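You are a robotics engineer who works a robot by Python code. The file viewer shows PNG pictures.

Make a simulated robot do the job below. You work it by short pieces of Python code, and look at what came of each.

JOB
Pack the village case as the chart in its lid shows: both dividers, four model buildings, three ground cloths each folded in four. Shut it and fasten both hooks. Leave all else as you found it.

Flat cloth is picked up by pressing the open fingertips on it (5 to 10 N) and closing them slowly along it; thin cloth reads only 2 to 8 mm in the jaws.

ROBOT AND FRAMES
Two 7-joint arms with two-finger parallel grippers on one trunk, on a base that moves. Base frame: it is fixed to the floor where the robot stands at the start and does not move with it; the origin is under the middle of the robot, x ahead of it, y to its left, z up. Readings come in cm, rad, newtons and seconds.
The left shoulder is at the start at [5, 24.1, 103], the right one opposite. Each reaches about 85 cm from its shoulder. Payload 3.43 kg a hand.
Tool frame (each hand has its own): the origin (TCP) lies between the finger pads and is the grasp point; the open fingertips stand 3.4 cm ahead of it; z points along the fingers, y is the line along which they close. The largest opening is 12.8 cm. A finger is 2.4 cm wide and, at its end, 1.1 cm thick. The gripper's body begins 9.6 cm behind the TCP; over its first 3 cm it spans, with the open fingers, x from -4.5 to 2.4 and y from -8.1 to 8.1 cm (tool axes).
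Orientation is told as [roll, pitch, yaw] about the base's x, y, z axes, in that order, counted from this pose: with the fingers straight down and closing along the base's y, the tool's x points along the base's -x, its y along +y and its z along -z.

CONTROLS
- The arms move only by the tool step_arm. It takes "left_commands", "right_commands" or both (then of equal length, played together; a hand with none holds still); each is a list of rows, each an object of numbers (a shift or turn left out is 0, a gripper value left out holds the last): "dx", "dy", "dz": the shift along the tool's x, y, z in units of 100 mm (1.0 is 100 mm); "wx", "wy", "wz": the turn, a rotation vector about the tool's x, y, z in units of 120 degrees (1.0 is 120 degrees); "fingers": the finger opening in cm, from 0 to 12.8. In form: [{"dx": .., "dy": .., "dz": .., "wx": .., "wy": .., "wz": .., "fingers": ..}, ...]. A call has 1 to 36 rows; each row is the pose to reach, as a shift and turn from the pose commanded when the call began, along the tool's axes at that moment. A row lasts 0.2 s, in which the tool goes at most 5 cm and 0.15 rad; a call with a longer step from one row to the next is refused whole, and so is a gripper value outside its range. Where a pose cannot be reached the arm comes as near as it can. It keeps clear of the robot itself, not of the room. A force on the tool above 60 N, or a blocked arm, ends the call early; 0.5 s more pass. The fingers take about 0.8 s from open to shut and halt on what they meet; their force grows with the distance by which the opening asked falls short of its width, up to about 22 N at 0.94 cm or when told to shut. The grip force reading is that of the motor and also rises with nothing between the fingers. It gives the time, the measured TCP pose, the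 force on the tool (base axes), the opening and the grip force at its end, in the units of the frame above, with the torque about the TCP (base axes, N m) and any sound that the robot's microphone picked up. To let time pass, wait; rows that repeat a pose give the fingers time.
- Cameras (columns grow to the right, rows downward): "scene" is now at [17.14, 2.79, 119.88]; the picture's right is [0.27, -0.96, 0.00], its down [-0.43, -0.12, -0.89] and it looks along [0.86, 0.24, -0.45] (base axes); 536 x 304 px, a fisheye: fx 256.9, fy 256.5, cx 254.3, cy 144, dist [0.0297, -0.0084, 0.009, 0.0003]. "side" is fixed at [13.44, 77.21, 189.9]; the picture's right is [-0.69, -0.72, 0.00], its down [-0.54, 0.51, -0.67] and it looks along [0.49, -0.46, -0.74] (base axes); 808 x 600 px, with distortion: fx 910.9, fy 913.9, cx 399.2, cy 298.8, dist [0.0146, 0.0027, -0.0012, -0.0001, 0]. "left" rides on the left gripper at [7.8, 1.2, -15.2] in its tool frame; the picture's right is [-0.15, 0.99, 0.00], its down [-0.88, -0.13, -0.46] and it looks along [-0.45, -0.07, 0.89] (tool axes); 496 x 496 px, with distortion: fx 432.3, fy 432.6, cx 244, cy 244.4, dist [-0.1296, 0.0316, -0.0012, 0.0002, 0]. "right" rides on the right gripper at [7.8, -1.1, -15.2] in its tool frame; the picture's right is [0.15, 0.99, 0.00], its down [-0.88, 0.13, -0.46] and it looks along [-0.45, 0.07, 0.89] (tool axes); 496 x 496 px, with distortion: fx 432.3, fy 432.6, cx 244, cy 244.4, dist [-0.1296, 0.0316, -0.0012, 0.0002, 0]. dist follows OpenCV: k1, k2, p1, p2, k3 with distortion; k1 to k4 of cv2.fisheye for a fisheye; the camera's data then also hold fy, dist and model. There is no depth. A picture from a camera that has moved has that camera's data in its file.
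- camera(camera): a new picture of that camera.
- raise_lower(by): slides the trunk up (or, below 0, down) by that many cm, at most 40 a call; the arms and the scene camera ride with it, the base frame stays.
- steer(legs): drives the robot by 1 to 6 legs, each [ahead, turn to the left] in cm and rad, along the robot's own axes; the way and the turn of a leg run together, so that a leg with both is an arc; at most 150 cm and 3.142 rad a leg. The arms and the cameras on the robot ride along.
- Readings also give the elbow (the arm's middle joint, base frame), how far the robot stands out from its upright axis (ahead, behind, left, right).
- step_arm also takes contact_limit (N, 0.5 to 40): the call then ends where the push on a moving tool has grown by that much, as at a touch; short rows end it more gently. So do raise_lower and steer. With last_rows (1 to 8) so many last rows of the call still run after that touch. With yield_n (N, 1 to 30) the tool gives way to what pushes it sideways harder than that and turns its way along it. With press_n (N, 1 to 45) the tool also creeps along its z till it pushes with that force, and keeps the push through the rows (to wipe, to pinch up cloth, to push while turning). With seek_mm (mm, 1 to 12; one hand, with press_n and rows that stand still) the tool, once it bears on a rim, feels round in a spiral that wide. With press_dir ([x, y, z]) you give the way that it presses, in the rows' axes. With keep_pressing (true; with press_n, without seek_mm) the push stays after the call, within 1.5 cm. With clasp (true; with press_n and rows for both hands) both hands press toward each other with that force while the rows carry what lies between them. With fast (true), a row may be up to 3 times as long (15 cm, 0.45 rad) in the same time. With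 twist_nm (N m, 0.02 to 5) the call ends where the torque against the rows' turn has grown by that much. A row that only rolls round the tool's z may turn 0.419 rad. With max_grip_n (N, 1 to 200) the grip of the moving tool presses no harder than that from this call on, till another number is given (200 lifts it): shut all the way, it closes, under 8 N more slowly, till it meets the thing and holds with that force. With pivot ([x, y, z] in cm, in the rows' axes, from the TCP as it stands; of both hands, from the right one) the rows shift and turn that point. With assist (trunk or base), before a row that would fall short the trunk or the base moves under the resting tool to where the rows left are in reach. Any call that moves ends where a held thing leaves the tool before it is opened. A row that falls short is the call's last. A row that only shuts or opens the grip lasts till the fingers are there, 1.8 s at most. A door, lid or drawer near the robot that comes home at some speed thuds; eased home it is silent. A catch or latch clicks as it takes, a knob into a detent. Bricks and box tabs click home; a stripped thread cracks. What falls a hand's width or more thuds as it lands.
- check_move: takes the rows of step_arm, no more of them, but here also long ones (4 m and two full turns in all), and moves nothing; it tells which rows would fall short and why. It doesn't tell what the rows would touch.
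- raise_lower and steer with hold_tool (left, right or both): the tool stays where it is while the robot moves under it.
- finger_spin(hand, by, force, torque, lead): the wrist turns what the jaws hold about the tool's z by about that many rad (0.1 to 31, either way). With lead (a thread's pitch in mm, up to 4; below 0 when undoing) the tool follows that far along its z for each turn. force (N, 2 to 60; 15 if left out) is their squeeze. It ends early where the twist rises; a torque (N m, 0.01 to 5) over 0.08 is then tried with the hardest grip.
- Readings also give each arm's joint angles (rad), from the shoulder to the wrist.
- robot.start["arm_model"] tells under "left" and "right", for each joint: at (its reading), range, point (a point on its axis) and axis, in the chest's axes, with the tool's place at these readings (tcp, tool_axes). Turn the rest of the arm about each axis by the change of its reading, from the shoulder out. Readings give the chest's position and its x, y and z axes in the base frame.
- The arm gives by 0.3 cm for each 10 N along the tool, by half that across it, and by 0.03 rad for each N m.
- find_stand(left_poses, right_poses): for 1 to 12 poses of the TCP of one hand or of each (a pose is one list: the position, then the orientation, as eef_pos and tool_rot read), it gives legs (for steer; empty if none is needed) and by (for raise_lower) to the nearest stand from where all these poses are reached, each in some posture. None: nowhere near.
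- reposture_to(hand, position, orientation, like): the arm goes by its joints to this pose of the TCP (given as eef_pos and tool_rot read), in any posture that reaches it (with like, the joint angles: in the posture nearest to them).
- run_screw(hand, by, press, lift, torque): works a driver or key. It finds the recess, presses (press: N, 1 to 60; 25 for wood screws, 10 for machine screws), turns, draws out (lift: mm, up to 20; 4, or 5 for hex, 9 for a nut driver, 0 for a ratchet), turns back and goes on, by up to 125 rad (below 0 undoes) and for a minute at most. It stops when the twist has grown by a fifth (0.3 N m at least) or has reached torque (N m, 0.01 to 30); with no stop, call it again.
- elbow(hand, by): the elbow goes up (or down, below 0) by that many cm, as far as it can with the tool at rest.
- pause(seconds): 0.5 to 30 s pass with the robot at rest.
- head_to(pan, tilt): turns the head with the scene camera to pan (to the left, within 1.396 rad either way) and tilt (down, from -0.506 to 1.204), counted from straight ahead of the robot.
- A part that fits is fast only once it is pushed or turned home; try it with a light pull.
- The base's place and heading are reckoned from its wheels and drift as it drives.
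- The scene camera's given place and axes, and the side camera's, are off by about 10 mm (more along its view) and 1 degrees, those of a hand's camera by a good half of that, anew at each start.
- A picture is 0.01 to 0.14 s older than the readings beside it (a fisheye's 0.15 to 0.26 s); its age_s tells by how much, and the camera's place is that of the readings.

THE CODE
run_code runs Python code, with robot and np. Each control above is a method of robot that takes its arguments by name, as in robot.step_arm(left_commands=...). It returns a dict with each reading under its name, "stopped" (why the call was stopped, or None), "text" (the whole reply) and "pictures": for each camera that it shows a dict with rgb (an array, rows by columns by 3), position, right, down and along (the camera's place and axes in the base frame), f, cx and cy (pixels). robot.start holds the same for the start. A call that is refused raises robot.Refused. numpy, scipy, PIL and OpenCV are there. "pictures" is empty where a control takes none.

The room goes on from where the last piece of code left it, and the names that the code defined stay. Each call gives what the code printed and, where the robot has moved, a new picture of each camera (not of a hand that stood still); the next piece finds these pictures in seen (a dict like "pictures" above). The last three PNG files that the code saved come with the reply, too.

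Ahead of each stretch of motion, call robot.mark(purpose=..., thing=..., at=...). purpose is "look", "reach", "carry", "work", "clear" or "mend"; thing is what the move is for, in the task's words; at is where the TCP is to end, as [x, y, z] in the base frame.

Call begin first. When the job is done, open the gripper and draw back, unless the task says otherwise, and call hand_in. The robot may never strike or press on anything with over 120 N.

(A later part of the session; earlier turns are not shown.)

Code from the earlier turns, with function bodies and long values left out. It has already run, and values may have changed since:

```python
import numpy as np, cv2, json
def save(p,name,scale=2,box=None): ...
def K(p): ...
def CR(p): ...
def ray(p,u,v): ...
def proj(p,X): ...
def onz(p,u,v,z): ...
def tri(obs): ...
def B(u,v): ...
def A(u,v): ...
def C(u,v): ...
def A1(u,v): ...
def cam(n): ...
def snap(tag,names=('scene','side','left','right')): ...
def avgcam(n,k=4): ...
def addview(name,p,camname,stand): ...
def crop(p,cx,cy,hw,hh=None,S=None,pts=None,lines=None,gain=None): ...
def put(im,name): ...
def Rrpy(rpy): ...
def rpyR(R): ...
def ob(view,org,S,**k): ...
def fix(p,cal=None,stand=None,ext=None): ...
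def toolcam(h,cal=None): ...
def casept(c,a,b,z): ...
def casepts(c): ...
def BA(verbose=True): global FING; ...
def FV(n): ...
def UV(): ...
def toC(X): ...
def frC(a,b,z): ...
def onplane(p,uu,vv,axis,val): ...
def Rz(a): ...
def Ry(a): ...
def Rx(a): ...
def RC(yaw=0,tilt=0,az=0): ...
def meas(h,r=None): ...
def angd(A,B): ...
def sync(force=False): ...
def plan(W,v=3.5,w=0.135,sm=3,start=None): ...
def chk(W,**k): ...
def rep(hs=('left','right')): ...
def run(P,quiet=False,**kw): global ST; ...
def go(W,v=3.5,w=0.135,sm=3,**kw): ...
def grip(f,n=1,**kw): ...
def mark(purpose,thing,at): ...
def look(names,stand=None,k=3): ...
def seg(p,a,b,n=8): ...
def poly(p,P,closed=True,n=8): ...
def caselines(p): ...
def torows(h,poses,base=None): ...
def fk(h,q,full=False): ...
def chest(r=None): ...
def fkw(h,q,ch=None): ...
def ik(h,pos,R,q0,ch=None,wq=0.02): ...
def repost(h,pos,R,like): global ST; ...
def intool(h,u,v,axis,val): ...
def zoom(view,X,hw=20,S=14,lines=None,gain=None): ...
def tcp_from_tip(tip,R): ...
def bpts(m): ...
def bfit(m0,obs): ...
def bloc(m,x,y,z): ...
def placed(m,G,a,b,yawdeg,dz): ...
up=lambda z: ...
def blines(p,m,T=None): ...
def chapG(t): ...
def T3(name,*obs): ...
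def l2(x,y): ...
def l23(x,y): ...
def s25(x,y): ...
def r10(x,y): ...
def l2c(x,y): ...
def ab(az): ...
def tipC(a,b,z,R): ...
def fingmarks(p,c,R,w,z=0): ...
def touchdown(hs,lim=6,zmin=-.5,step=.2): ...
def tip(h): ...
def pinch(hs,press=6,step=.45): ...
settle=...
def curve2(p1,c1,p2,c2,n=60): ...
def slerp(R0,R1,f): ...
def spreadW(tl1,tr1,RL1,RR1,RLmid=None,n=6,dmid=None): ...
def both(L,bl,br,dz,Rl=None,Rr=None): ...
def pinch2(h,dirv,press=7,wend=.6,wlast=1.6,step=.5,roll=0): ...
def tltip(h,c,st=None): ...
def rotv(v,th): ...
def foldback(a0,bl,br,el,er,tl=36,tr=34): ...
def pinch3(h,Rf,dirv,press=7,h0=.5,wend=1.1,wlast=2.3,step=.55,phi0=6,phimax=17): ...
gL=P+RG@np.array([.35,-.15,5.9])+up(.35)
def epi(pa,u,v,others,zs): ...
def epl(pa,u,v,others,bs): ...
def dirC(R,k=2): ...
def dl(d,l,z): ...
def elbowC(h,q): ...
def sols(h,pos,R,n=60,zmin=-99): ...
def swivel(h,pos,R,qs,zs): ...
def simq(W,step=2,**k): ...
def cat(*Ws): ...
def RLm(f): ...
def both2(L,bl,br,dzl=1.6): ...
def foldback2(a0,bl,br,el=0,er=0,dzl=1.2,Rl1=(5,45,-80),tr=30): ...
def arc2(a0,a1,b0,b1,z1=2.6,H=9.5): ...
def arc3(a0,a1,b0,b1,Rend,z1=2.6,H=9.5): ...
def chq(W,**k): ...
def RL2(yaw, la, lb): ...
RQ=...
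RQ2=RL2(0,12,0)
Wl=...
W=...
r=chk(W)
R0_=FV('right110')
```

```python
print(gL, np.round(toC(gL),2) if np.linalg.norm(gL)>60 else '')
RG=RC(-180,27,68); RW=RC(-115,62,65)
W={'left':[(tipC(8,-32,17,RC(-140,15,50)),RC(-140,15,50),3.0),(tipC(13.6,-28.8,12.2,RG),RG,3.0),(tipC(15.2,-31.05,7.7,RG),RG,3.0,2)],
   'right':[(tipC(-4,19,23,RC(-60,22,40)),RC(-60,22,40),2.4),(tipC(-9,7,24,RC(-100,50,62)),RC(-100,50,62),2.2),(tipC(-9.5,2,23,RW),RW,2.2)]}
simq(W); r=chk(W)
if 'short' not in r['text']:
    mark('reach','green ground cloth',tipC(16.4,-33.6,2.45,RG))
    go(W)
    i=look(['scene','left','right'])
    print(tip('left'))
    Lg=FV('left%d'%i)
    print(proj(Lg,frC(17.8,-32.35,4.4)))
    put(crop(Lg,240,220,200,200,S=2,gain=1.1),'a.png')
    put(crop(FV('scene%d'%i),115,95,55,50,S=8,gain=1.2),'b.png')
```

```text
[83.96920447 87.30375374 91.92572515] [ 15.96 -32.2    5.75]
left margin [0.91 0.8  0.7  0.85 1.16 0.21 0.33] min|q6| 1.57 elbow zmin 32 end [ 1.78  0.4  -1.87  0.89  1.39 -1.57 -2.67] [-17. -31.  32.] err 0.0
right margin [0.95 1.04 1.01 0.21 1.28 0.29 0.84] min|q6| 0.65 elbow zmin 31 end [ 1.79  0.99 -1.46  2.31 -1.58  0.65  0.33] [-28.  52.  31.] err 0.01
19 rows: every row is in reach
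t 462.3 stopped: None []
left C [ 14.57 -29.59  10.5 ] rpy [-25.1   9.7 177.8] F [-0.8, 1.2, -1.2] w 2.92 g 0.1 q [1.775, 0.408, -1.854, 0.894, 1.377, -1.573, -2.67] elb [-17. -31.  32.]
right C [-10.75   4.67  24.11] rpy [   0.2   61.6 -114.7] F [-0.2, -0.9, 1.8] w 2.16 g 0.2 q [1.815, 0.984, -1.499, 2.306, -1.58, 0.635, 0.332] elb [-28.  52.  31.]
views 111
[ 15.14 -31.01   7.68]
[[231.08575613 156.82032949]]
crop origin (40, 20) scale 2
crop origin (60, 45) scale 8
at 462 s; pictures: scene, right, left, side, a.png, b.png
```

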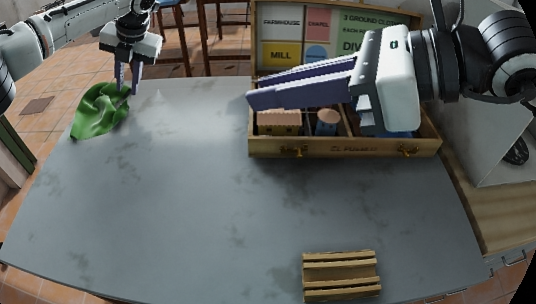

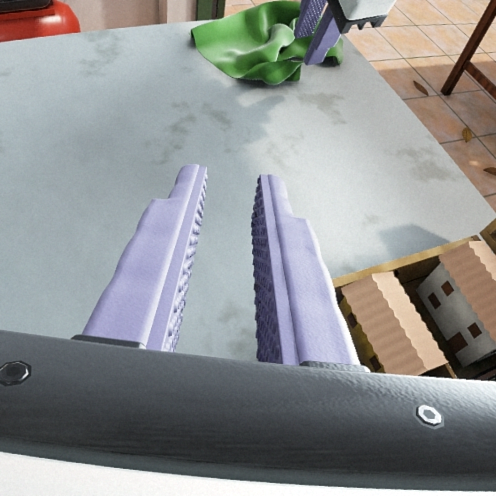

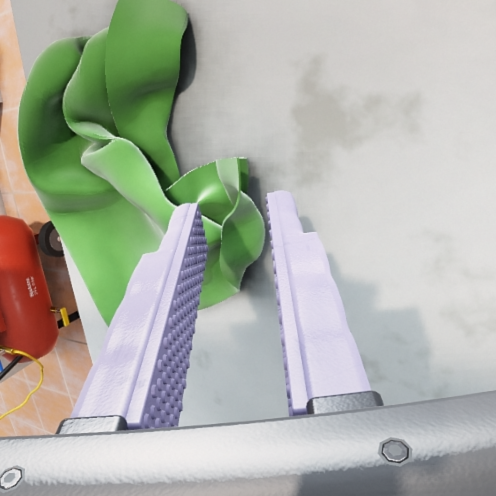

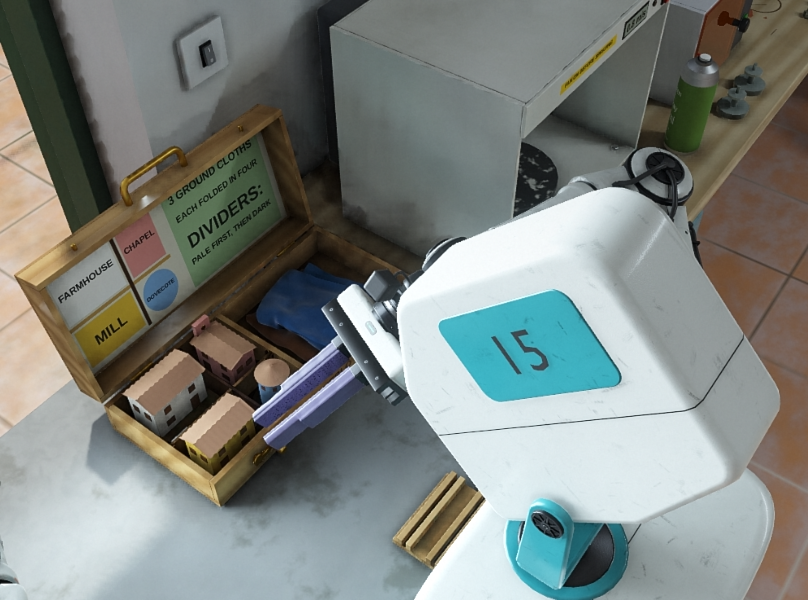

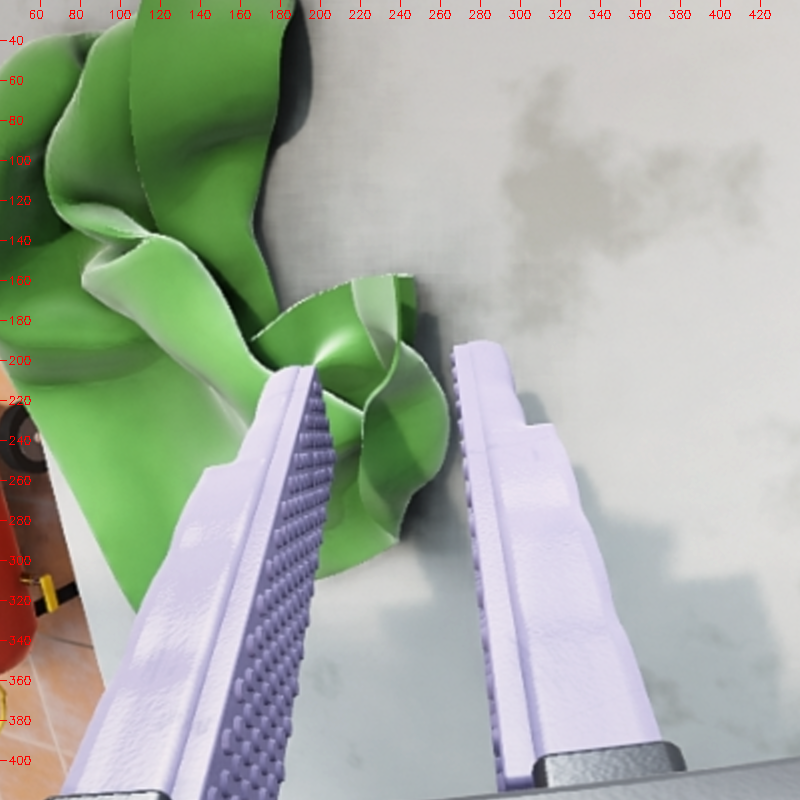

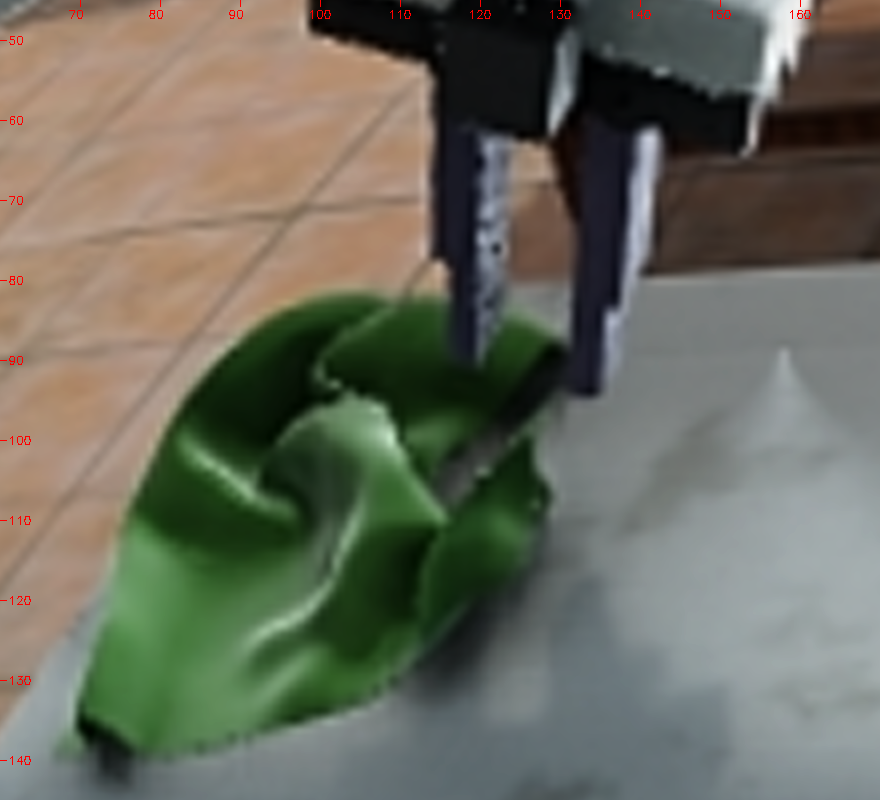

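```python
tgt=frC(15.89,-32.13,5.28+0.1)
go({'left':[(tgt,RG,3.0)]},v=1.6)
i=look(['left']); put(crop(FV('left%d'%i),235,215,100,100,S=4,gain=1.0),'a.png')
print(tip('left'))
mark('work','green ground cloth',tgt)
grip({'left':0})
i=look(['scene','left','right'])
put(crop(FV('left%d'%i),235,215,100,100,S=4,gain=1.0),'b.png')
put(crop(FV('scene%d'%i),115,105,40,35,S=10,gain=1.2),'c.png')
```

```text
t 464.0 stopped: None []
left C [ 15.86 -32.15   5.35] rpy [-25.    9.8 177.8] F [0.3, -0.1, -1.2] w 2.92 g 0.0 q [1.672, 0.405, -1.854, 0.792, 1.339, -1.47, -2.723] elb [-17. -31.  29.]
views 112
crop origin (135, 115) scale 4
[ 16.44 -33.56   2.53]
t 464.7 stopped: None []
left C [ 15.87 -32.16   5.34] rpy [-25.    9.8 177.8] F [0.5, 0.2, -1.1] w 0.22 g 21.6 q [1.672, 0.405, -1.854, 0.792, 1.339, -1.468, -2.723] elb [-17. -31.  29.]
views 113
crop origin (135, 115) scale 4
crop origin (75, 70) scale 10
at 465 s; pictures: scene, left, side, a.png, b.png, c.png
```

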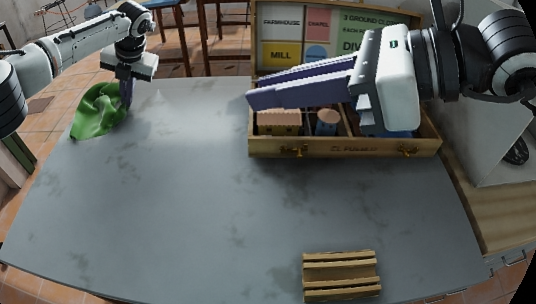

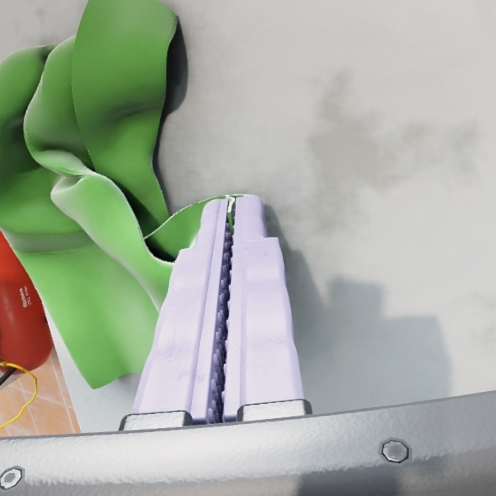

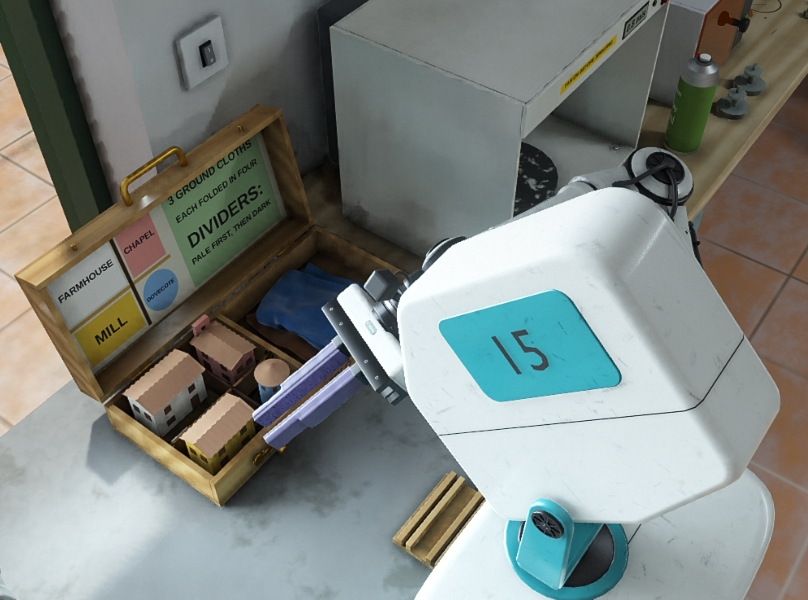

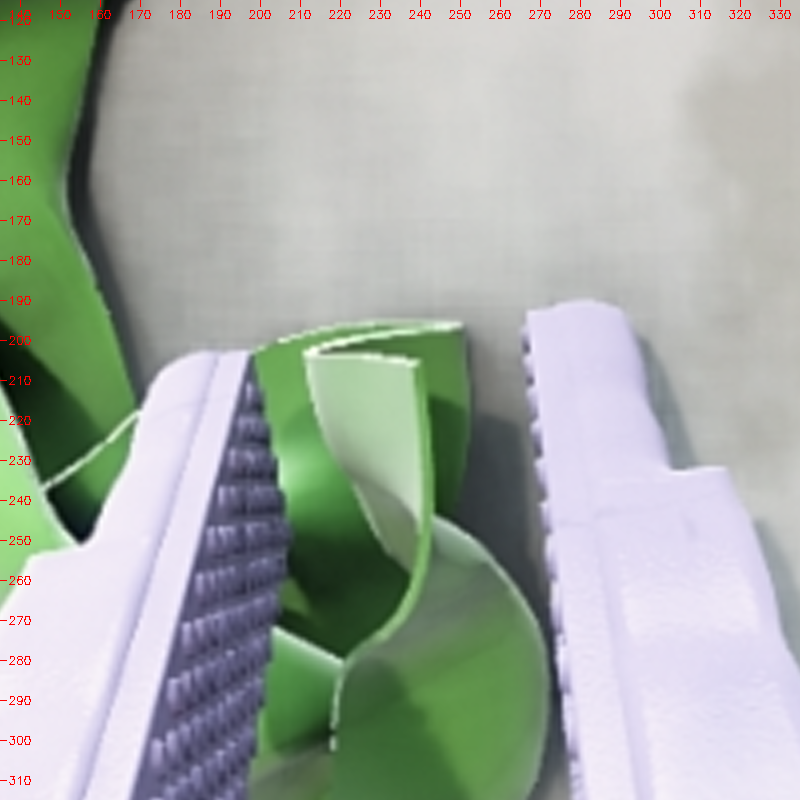

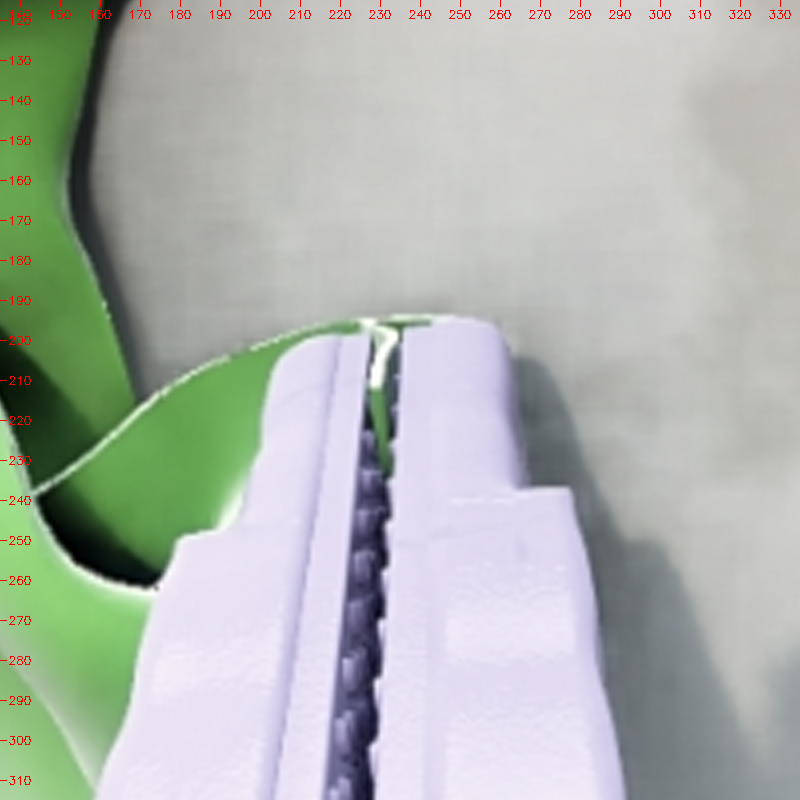

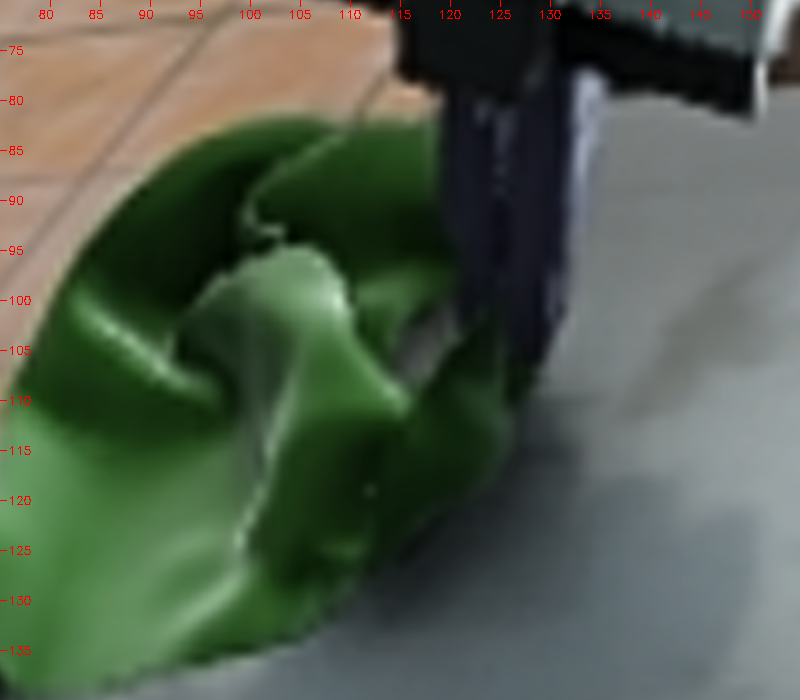

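```python
RLh=RC(-90,22,0)
R1=RC(-170,20,50);R2=RC(-135,20,20);R3_=RC(-100,22,5)
W={'left':[(tipC(13,-33.5,12,R1),R1,0),(tipC(7,-30,26,R2),R2,0),(tipC(1,-23,38,R3_),R3_,0),(tipC(-2,-19,43,RLh),RLh,0)]}
simq(W); r=chk(W)
if 'short' not in r['text']:
    mark('carry','green ground cloth',W['left'][-1][0])
    go(W,v=2.2)
    settle()
    i=look(['scene','left','right','side'])
    print(tip('left'))
    put(crop(FV('left%d'%i),200,190,190,170,S=3,gain=1.0),'a.png')
    put(crop(FV('scene%d'%i),140,100,90,100,S=5,gain=1.2),'b.png')
```

```text
left margin [0.53 0.83 0.72 0.79 1.01 0.02 0.3 ] min|q6| 1.48 elbow zmin 30 end [ 2.43  0.53 -1.54  1.16  1.85 -1.99 -0.87] [-28. -35.  48.] err 0.0
17 rows: every row is in reach
t 470.0 stopped: None []
left C [ -3.22 -19.05  46.  ] rpy [ 21.9   0.1 -90. ] F [1.5, 0.4, -3.3] w 0.22 g 22.2 q [2.527, 0.525, -1.712, 1.15, 1.965, -1.911, -0.908] elb [-30. -35.  49.]
settled after 7
views 114
[ -1.96 -19.05  43.06]
crop origin (10, 20) scale 3
crop origin (50, 0) scale 5
at 473 s; pictures: scene, left, side, a.png, b.png
```

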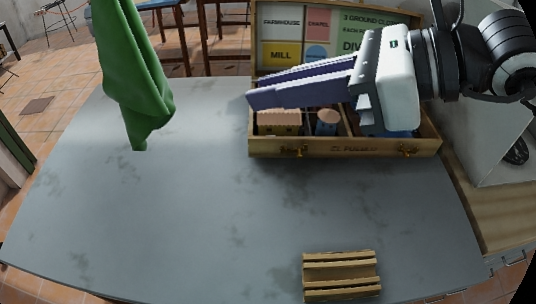

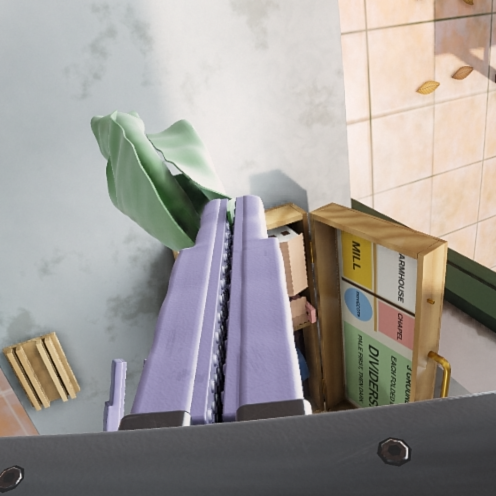

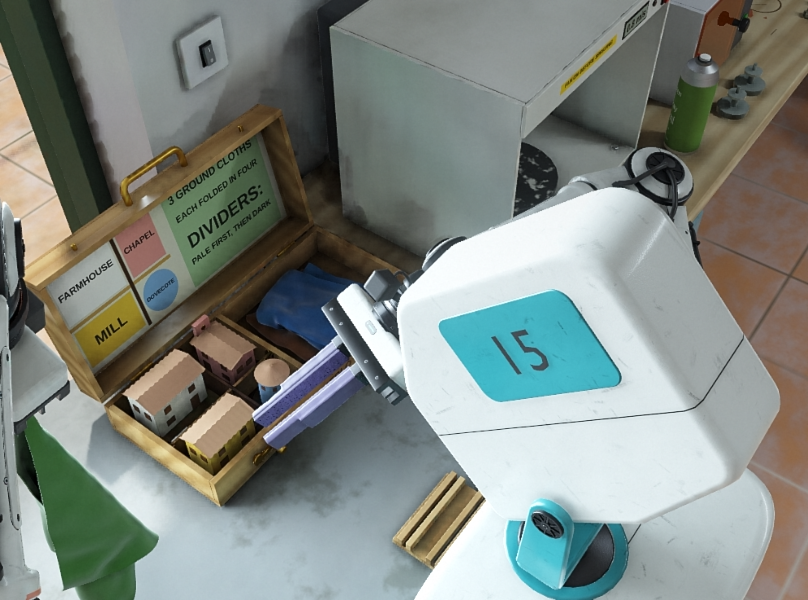

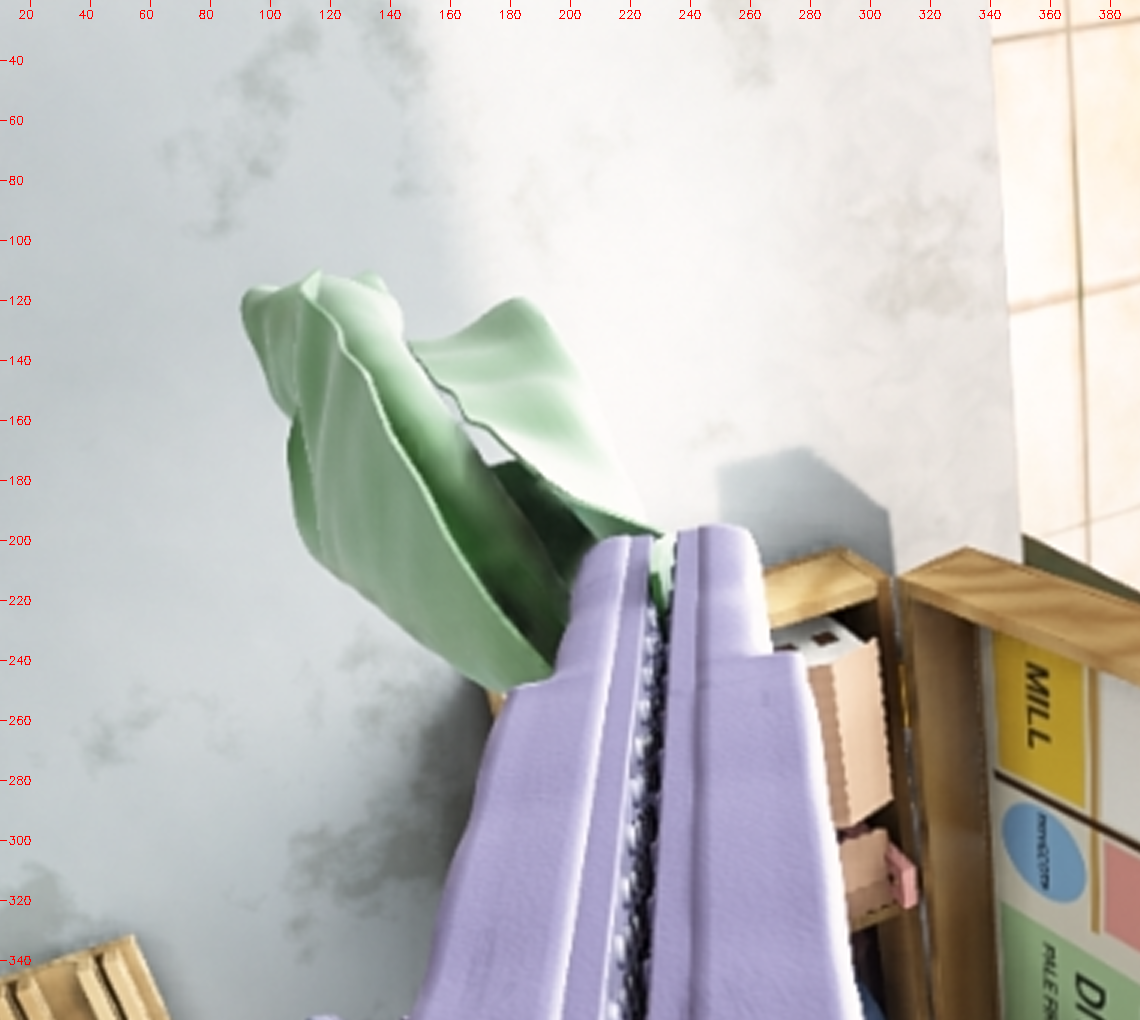

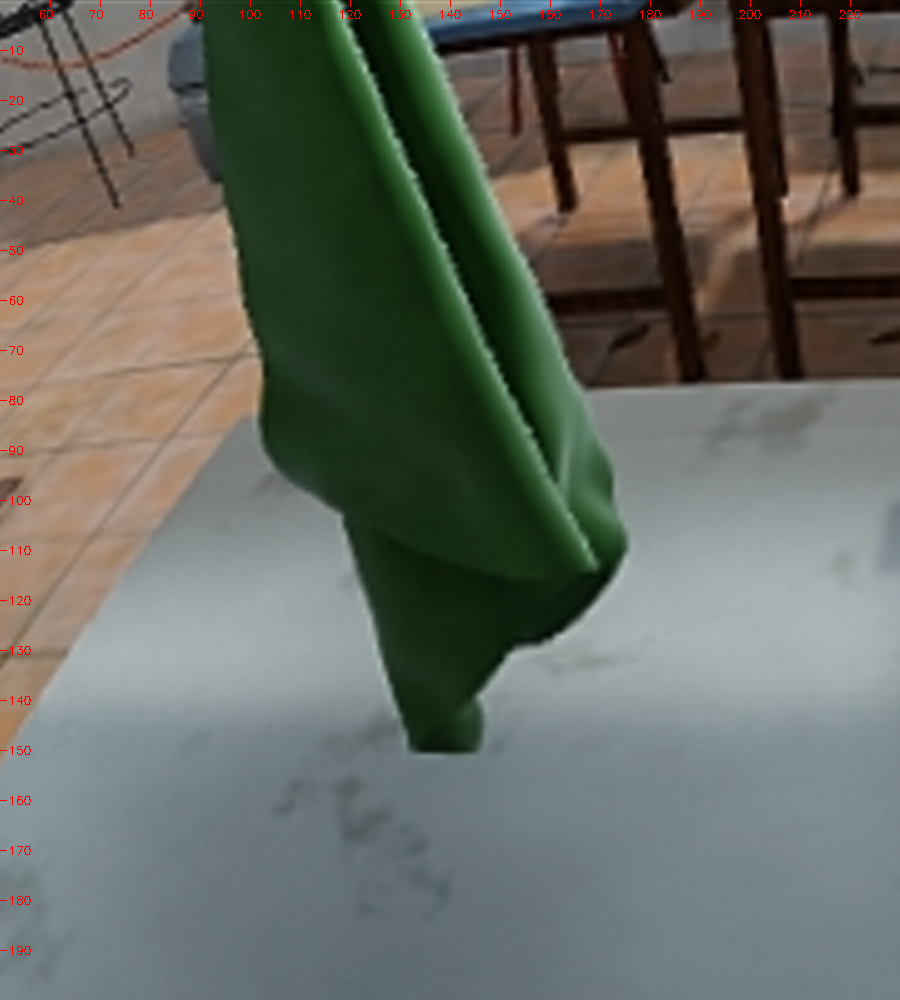

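```python
L4=FV('left114');S4=FV('scene114');D4=FV('side114');R4=FV('right114')
put(crop(D4,85,505,85,95,S=5,gain=1.5),'a.png')
put(crop(L4,150,150,70,55,S=8,gain=0.9),'b.png')
put(crop(R4,248,130,150,130,S=3,gain=1.2),'c.png')
for uv in [(117,111),(92,120),(148,135),(184,120),(136,112)]:
    print(uv); epi(L4,*uv,['side114','scene114','right114'],[8,12,15,18,21])
```

```text
crop origin (0, 410) scale 5
crop origin (80, 95) scale 8
crop origin (98, 0) scale 3
(117, 111)
    [ -3.  -20.7   8. ] ('side114', [97, 619]) ('scene114', [139, 140]) ('right114', [199, 114])
    [ -3.3 -21.1  12. ] ('side114', [86, 608]) ('scene114', [130, 125]) ('right114', [197, 79])
    [ -3.6 -21.5  15. ] ('side114', [77, 599]) ('scene114', [122, 113]) ('right114', [195, 49])
    [ -3.8 -21.8  18. ] ('side114', [67, 590]) ('scene114', [114, 101]) ('right114', [193, 16])
    [ -4.  -22.2  21. ] ('side114', [57, 580]) ('scene114', [106, 87]) ('right114', [191, -20])
(92, 120)
    [ -6.  -20.3   8. ] ('side114', [117, 632]) ('scene114', [136, 151]) ('right114', [172, 120])
    [ -6.1 -20.8  12. ] ('side114', [105, 621]) ('scene114', [126, 136]) ('right114', [170, 84])
    [ -6.1 -21.2  15. ] ('side114', [96, 611]) ('scene114', [118, 123]) ('right114', [168, 54])
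    [ -6.2 -21.6  18. ] ('side114', [85, 602]) ('scene114', [109, 110]) ('right114', [167, 20])
    [ -6.2 -22.   21. ] ('side114', [74, 591]) ('scene114', [101, 95]) ('right114', [165, -17])
(148, 135)
    [ -0.2 -17.2   8. ] ('side114', [104, 580]) ('scene114', [160, 129]) ('right114', [236, 132])
    [ -0.7 -17.9  12. ] ('side114', [93, 571]) ('scene114', [150, 116]) ('right114', [233, 96])
    [ -1.1 -18.5  15. ] ('side114', [84, 564]) ('scene114', [142, 104]) ('right114', [231, 65])
    [ -1.5 -19.   18. ] ('side114', [75, 557]) ('scene114', [133, 92]) ('right114', [228, 31])
    [ -1.9 -19.6  21. ] ('side114', [65, 549]) ('scene114', [124, 78]) ('right114', [225, -6])
(184, 120)
    [  4.4 -17.9   8. ] ('side114', [72, 562]) ('scene114', [163, 114]) ('right114', [275, 121])
    [  3.5 -18.6  12. ] ('side114', [62, 554]) ('scene114', [153, 102]) ('right114', [271, 86])
    [  2.9 -19.1  15. ] ('side114', [55, 548]) ('scene114', [146, 91]) ('right114', [269, 57])
    [  2.2 -19.6  18. ] ('side114', [46, 541]) ('scene114', [138, 80]) ('right114', [266, 25])
    [  1.6 -20.1  21. ] ('side114', [38, 534]) ('scene114', [129, 68]) ('right114', [262, -11])
(136, 112)
    [ -1.  -20.1   8. ] ('side114', [88, 604]) ('scene114', [145, 132]) ('right114', [220, 115])
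    [ -1.4 -20.6  12. ] ('side114', [78, 594]) ('scene114', [136, 118]) ('right114', [217, 80])
    [ -1.8 -21.   15. ] ('side114', [69, 586]) ('scene114', [128, 107]) ('right114', [215, 50])
    [ -2.1 -21.4  18. ] ('side114', [60, 577]) ('scene114', [120, 95]) ('right114', [213, 18])
    [ -2.5 -21.8  21. ] ('side114', [51, 568]) ('scene114', [112, 81]) ('right114', [210, -18])
at 473 s; pictures: a.png, b.png, c.png
```

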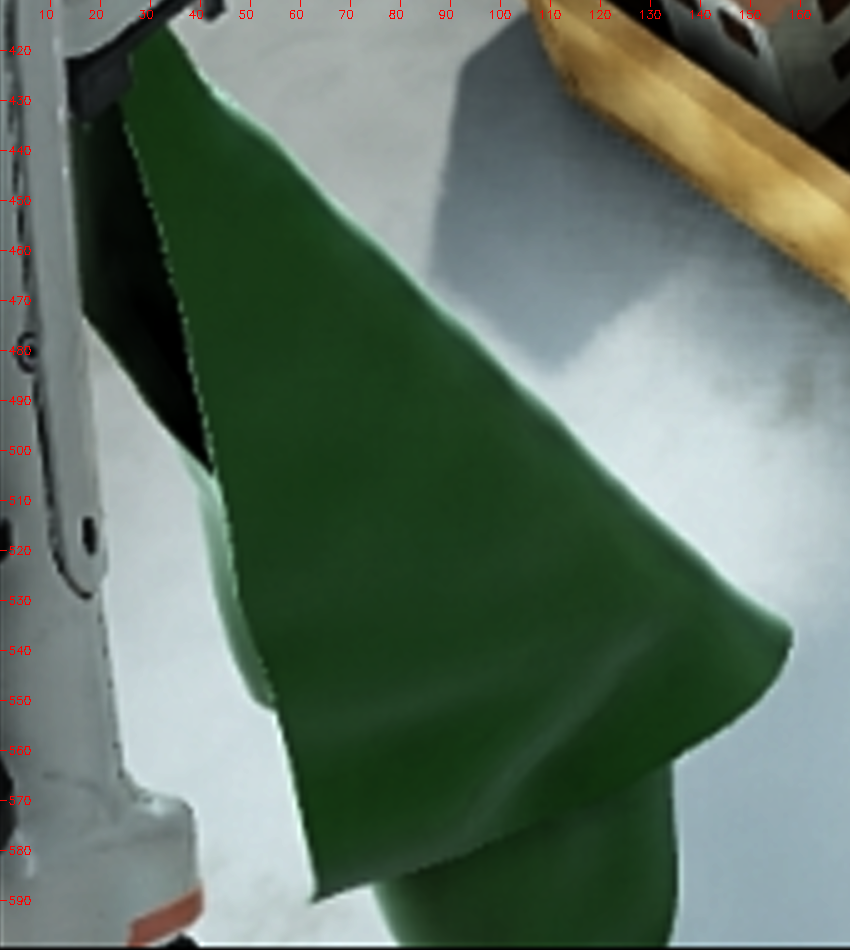

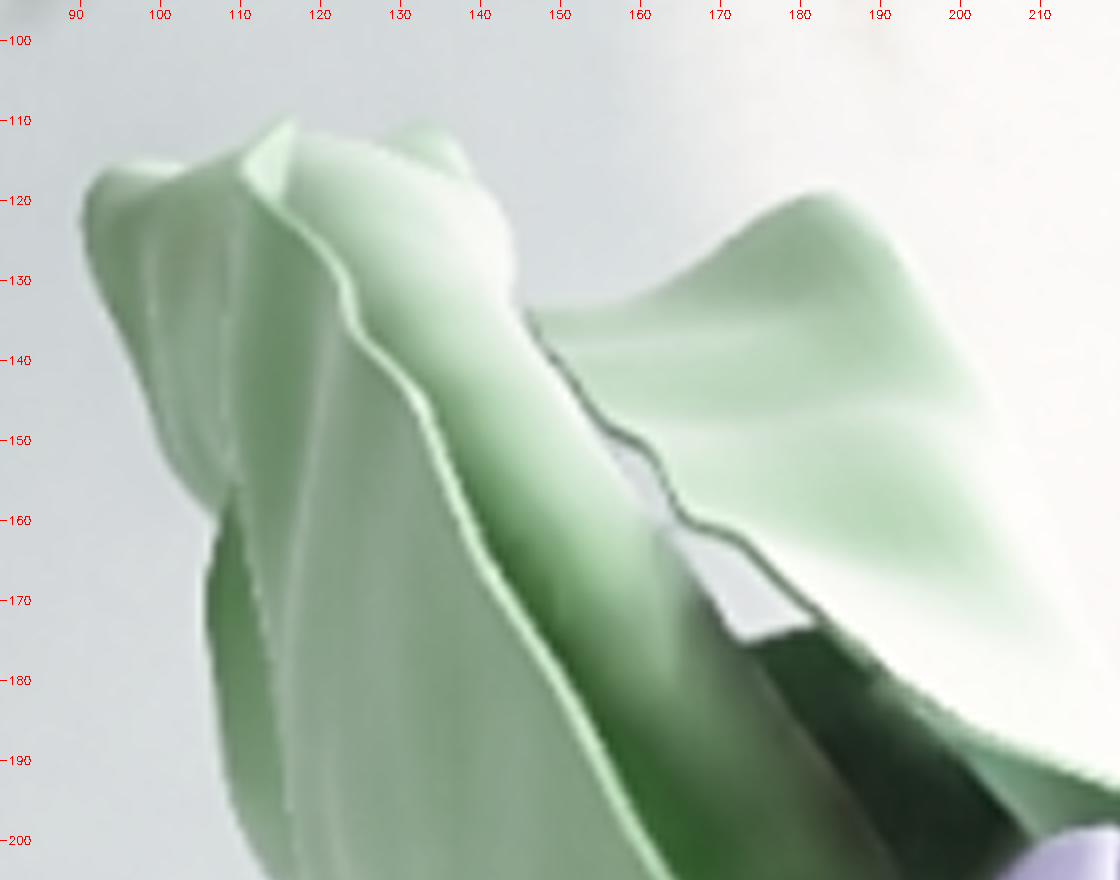

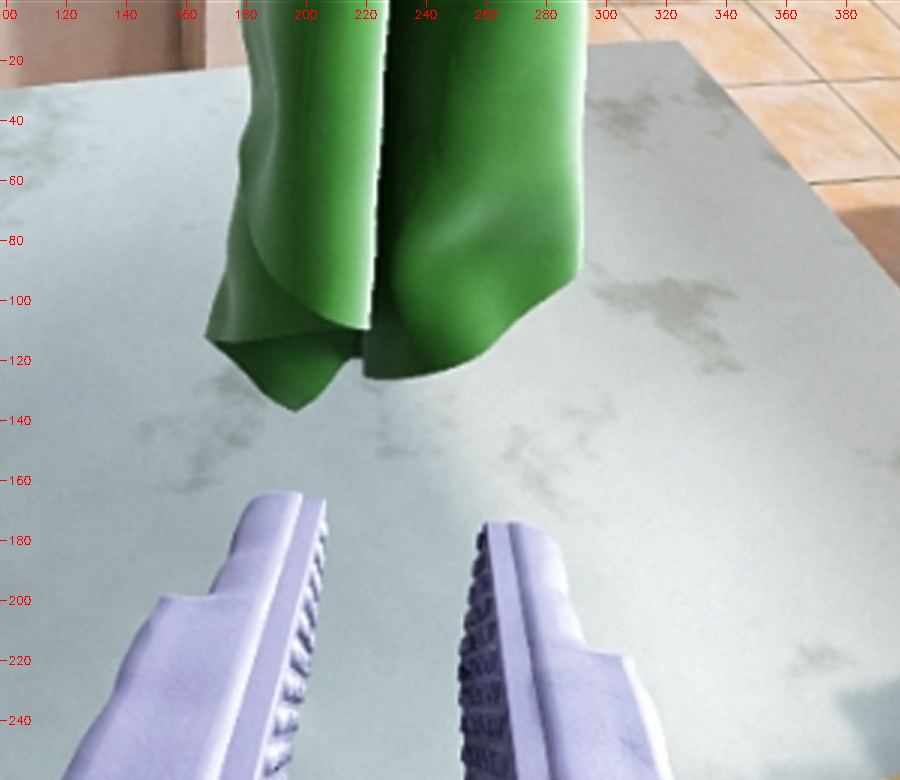

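```python
W={'left':[(tipC(-1.5,-18.5,43,RC(y,22,0)),RC(y,22,0),0) for y in (-40,10,60)]}
simq(W); r=chk(W)
if 'short' not in r['text']:
    mark('work','green ground cloth',W['left'][-1][0])
    go(W,w=0.13)
    settle()
    i=look(['scene','left','right','side'])
    print(tip('left'))
    put(crop(FV('left%d'%i),280,190,190,170,S=3,gain=1.0),'a.png')
    put(crop(FV('scene%d'%i),140,90,70,80,S=6,gain=1.2),'b.png')
    put(crop(FV('right%d'%i),248,90,120,90,S=4,gain=1.2),'c.png')
```

```text
left margin [0.28 0.86 0.53 1.1  0.68 0.1  1.37] min|q6| 1.77 elbow zmin 49 end [ 2.68  0.46 -2.03  1.13  2.18 -1.77  1.63] [-32. -33.  52.] err 0.0
22 rows: every row is in reach
t 477.7 stopped: None []
left C [ -2.78 -18.51  45.99] rpy [-19.2 -10.8  61.6] F [0.0, -0.3, -2.4] w 0.18 g 22.2 q [2.681, 0.463, -2.028, 1.129, 2.182, -1.77, 1.628] elb [-32. -33.  52.]
settled after 5
views 115
[ -1.51 -18.51  43.05]
crop origin (90, 20) scale 3
crop origin (70, 10) scale 6
crop origin (128, 0) scale 4
at 480 s; pictures: scene, left, side, a.png, b.png, c.png
```

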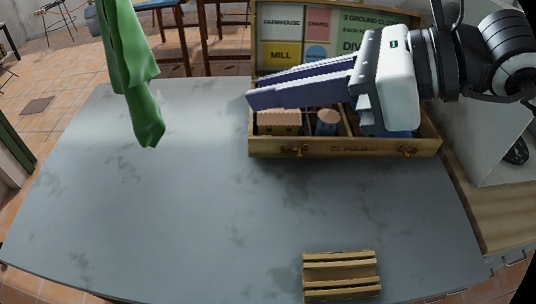

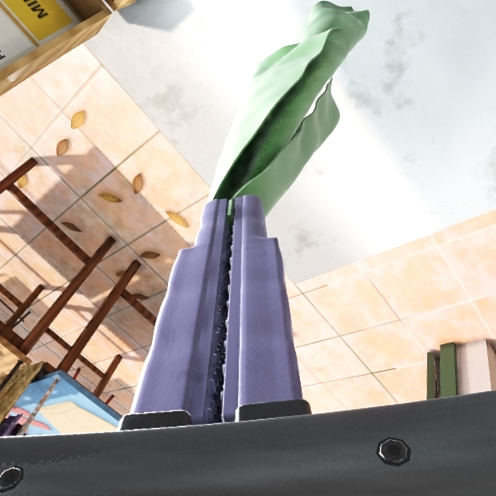

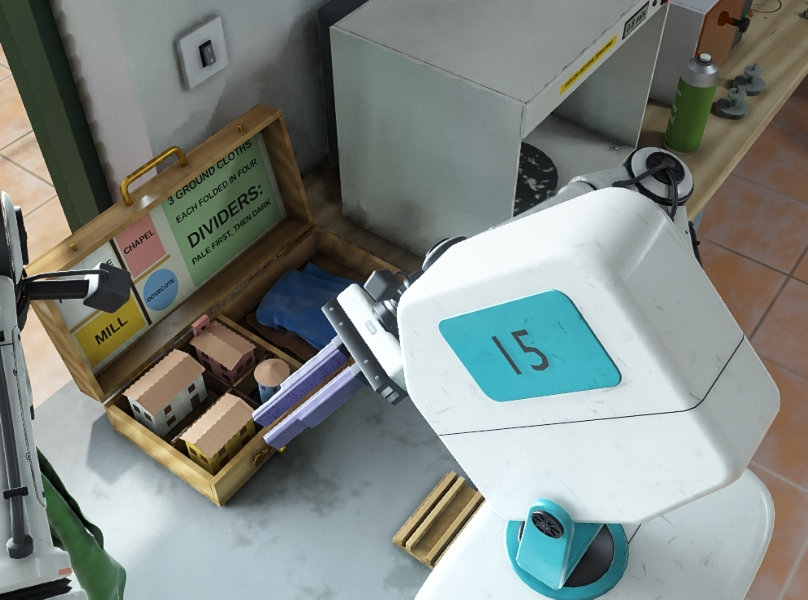

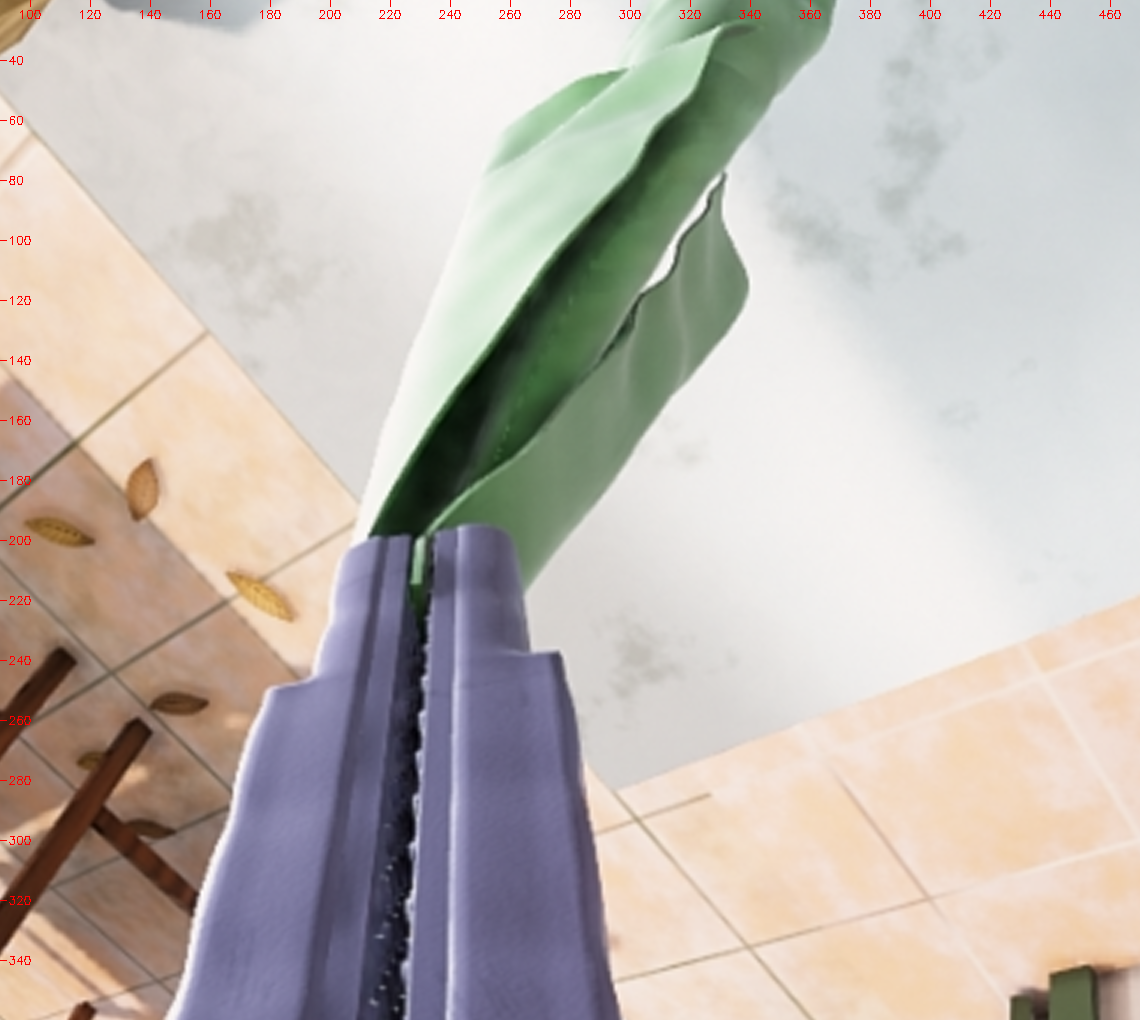

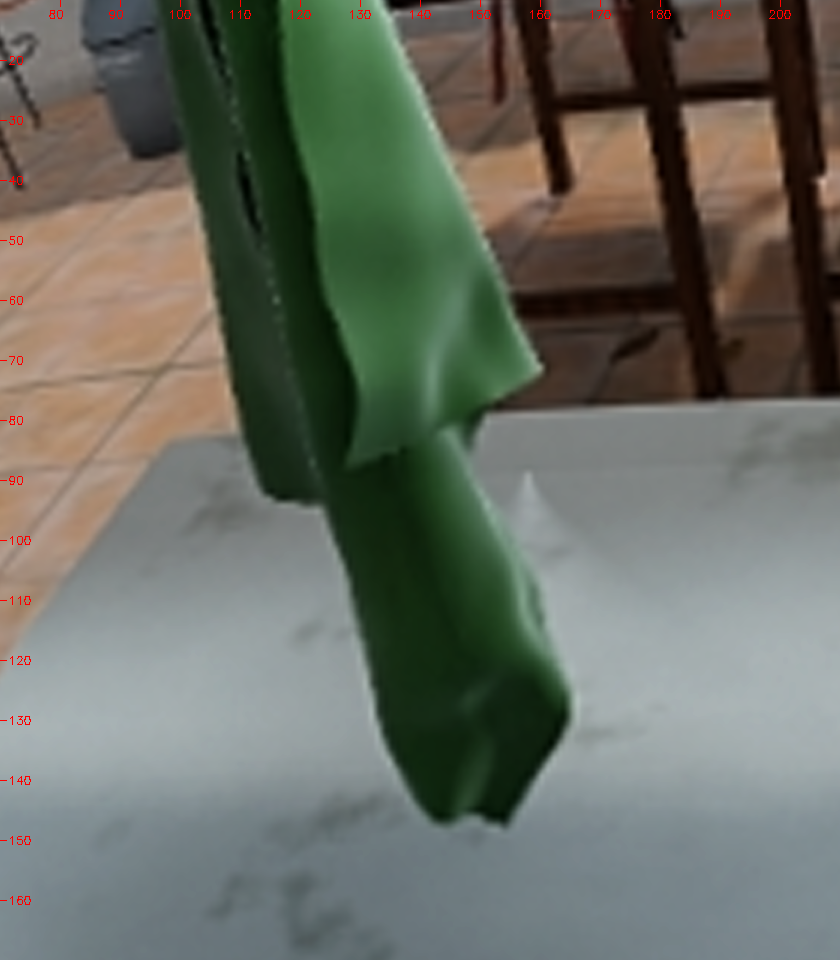

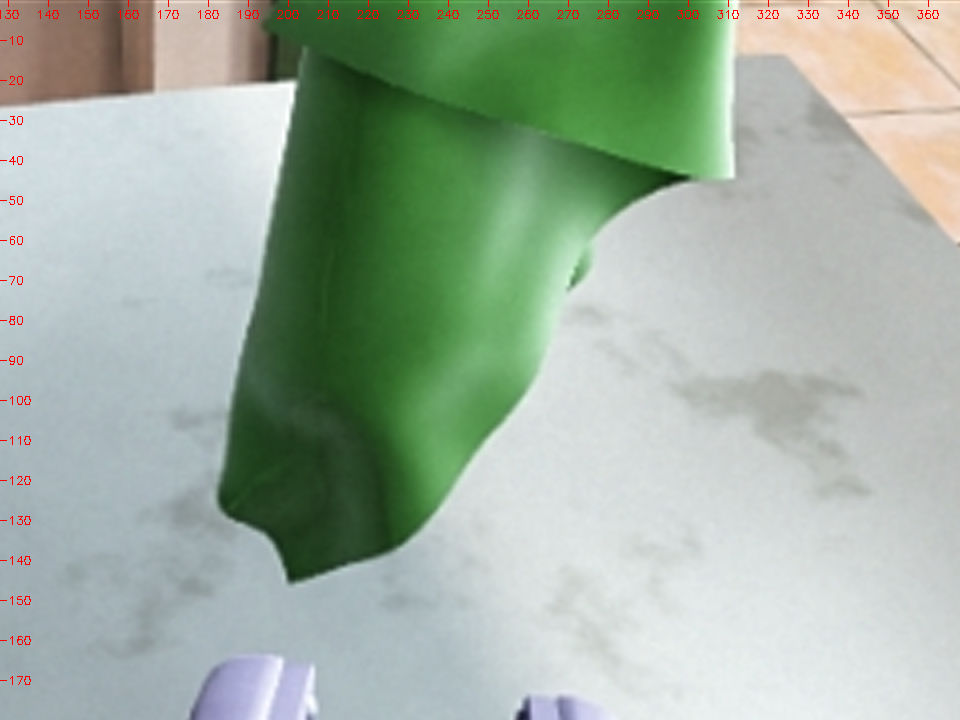

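```python
L5=FV('left115');S5=FV('scene115');R5=FV('right115')
G1=T3('G1',('scene115',127.5,88),('left115',340,28),('right115',194,7))
T3('flap far',('scene115',160,72),('right115',311,44),('left115',256,66))
print('bottom edge'); print(curve2(R5,[(194,7),(210,15),(230,22),(255,30),(280,38),(305,44)],S5,[(127.5,88),(135,85),(145,81),(153,77),(160,72)]))
eL=[(340,28),(330,30),(322,50),(308,62),(300,78),(275,105),(250,140),(228,172),(212,198)]
print('up edge'); print(curve2(S5,[(127.5,88),(129.5,80),(128.5,70),(125,60),(122.5,48),(119,30),(117,15)],L5,eL))
G3=T3('G3',('scene115',124,94),('left115',331,78))
put(crop(L5,300,70,80,70,S=7,gain=0.9),'a.png')
mid=[(368,20),(350,48),(335,72),(315,100),(295,135)]
print('mid fold silhouette'); print(curve2(S5,[(122,85),(127,103),(131,120)],L5,mid))
```

```text
G1 [ -5.1 -17.2  21.3] [0.24 0.35 0.13]
flap far [  4.4 -15.7  18.2] [0.17 0.37 0.26]
bottom edge
[[ -5.31 -17.04  21.4    0.  ]
 [ -4.69 -15.23  21.67   0.  ]
 [ -2.85 -15.78  20.7    0.  ]
 [  0.31 -17.71  18.71   0.  ]
 [  4.4  -20.37  16.09   0.  ]
 [ 12.76 -28.44   9.9    0.  ]]
up edge
[[ -4.99 -17.21  21.22   0.58]
 [ -5.01 -16.75  22.5    0.04]
 [ -4.98 -16.36  24.18   0.  ]
 [ -5.45 -16.12  26.06   0.  ]
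 [ -4.28 -16.68  27.41   0.04]
 [ -4.34 -16.37  30.17   0.02]
 [ -3.04 -16.81  31.97   0.02]]
G3 [ -1.  -20.9  17.5] [0.33 0.33]
crop origin (220, 0) scale 7
mid fold silhouette
[[ -4.02 -18.99  21.1    0.  ]
 [ -4.49 -18.99  17.9    0.  ]
 [ -5.9  -18.54  15.47   0.  ]]
at 480 s; pictures: a.png
```

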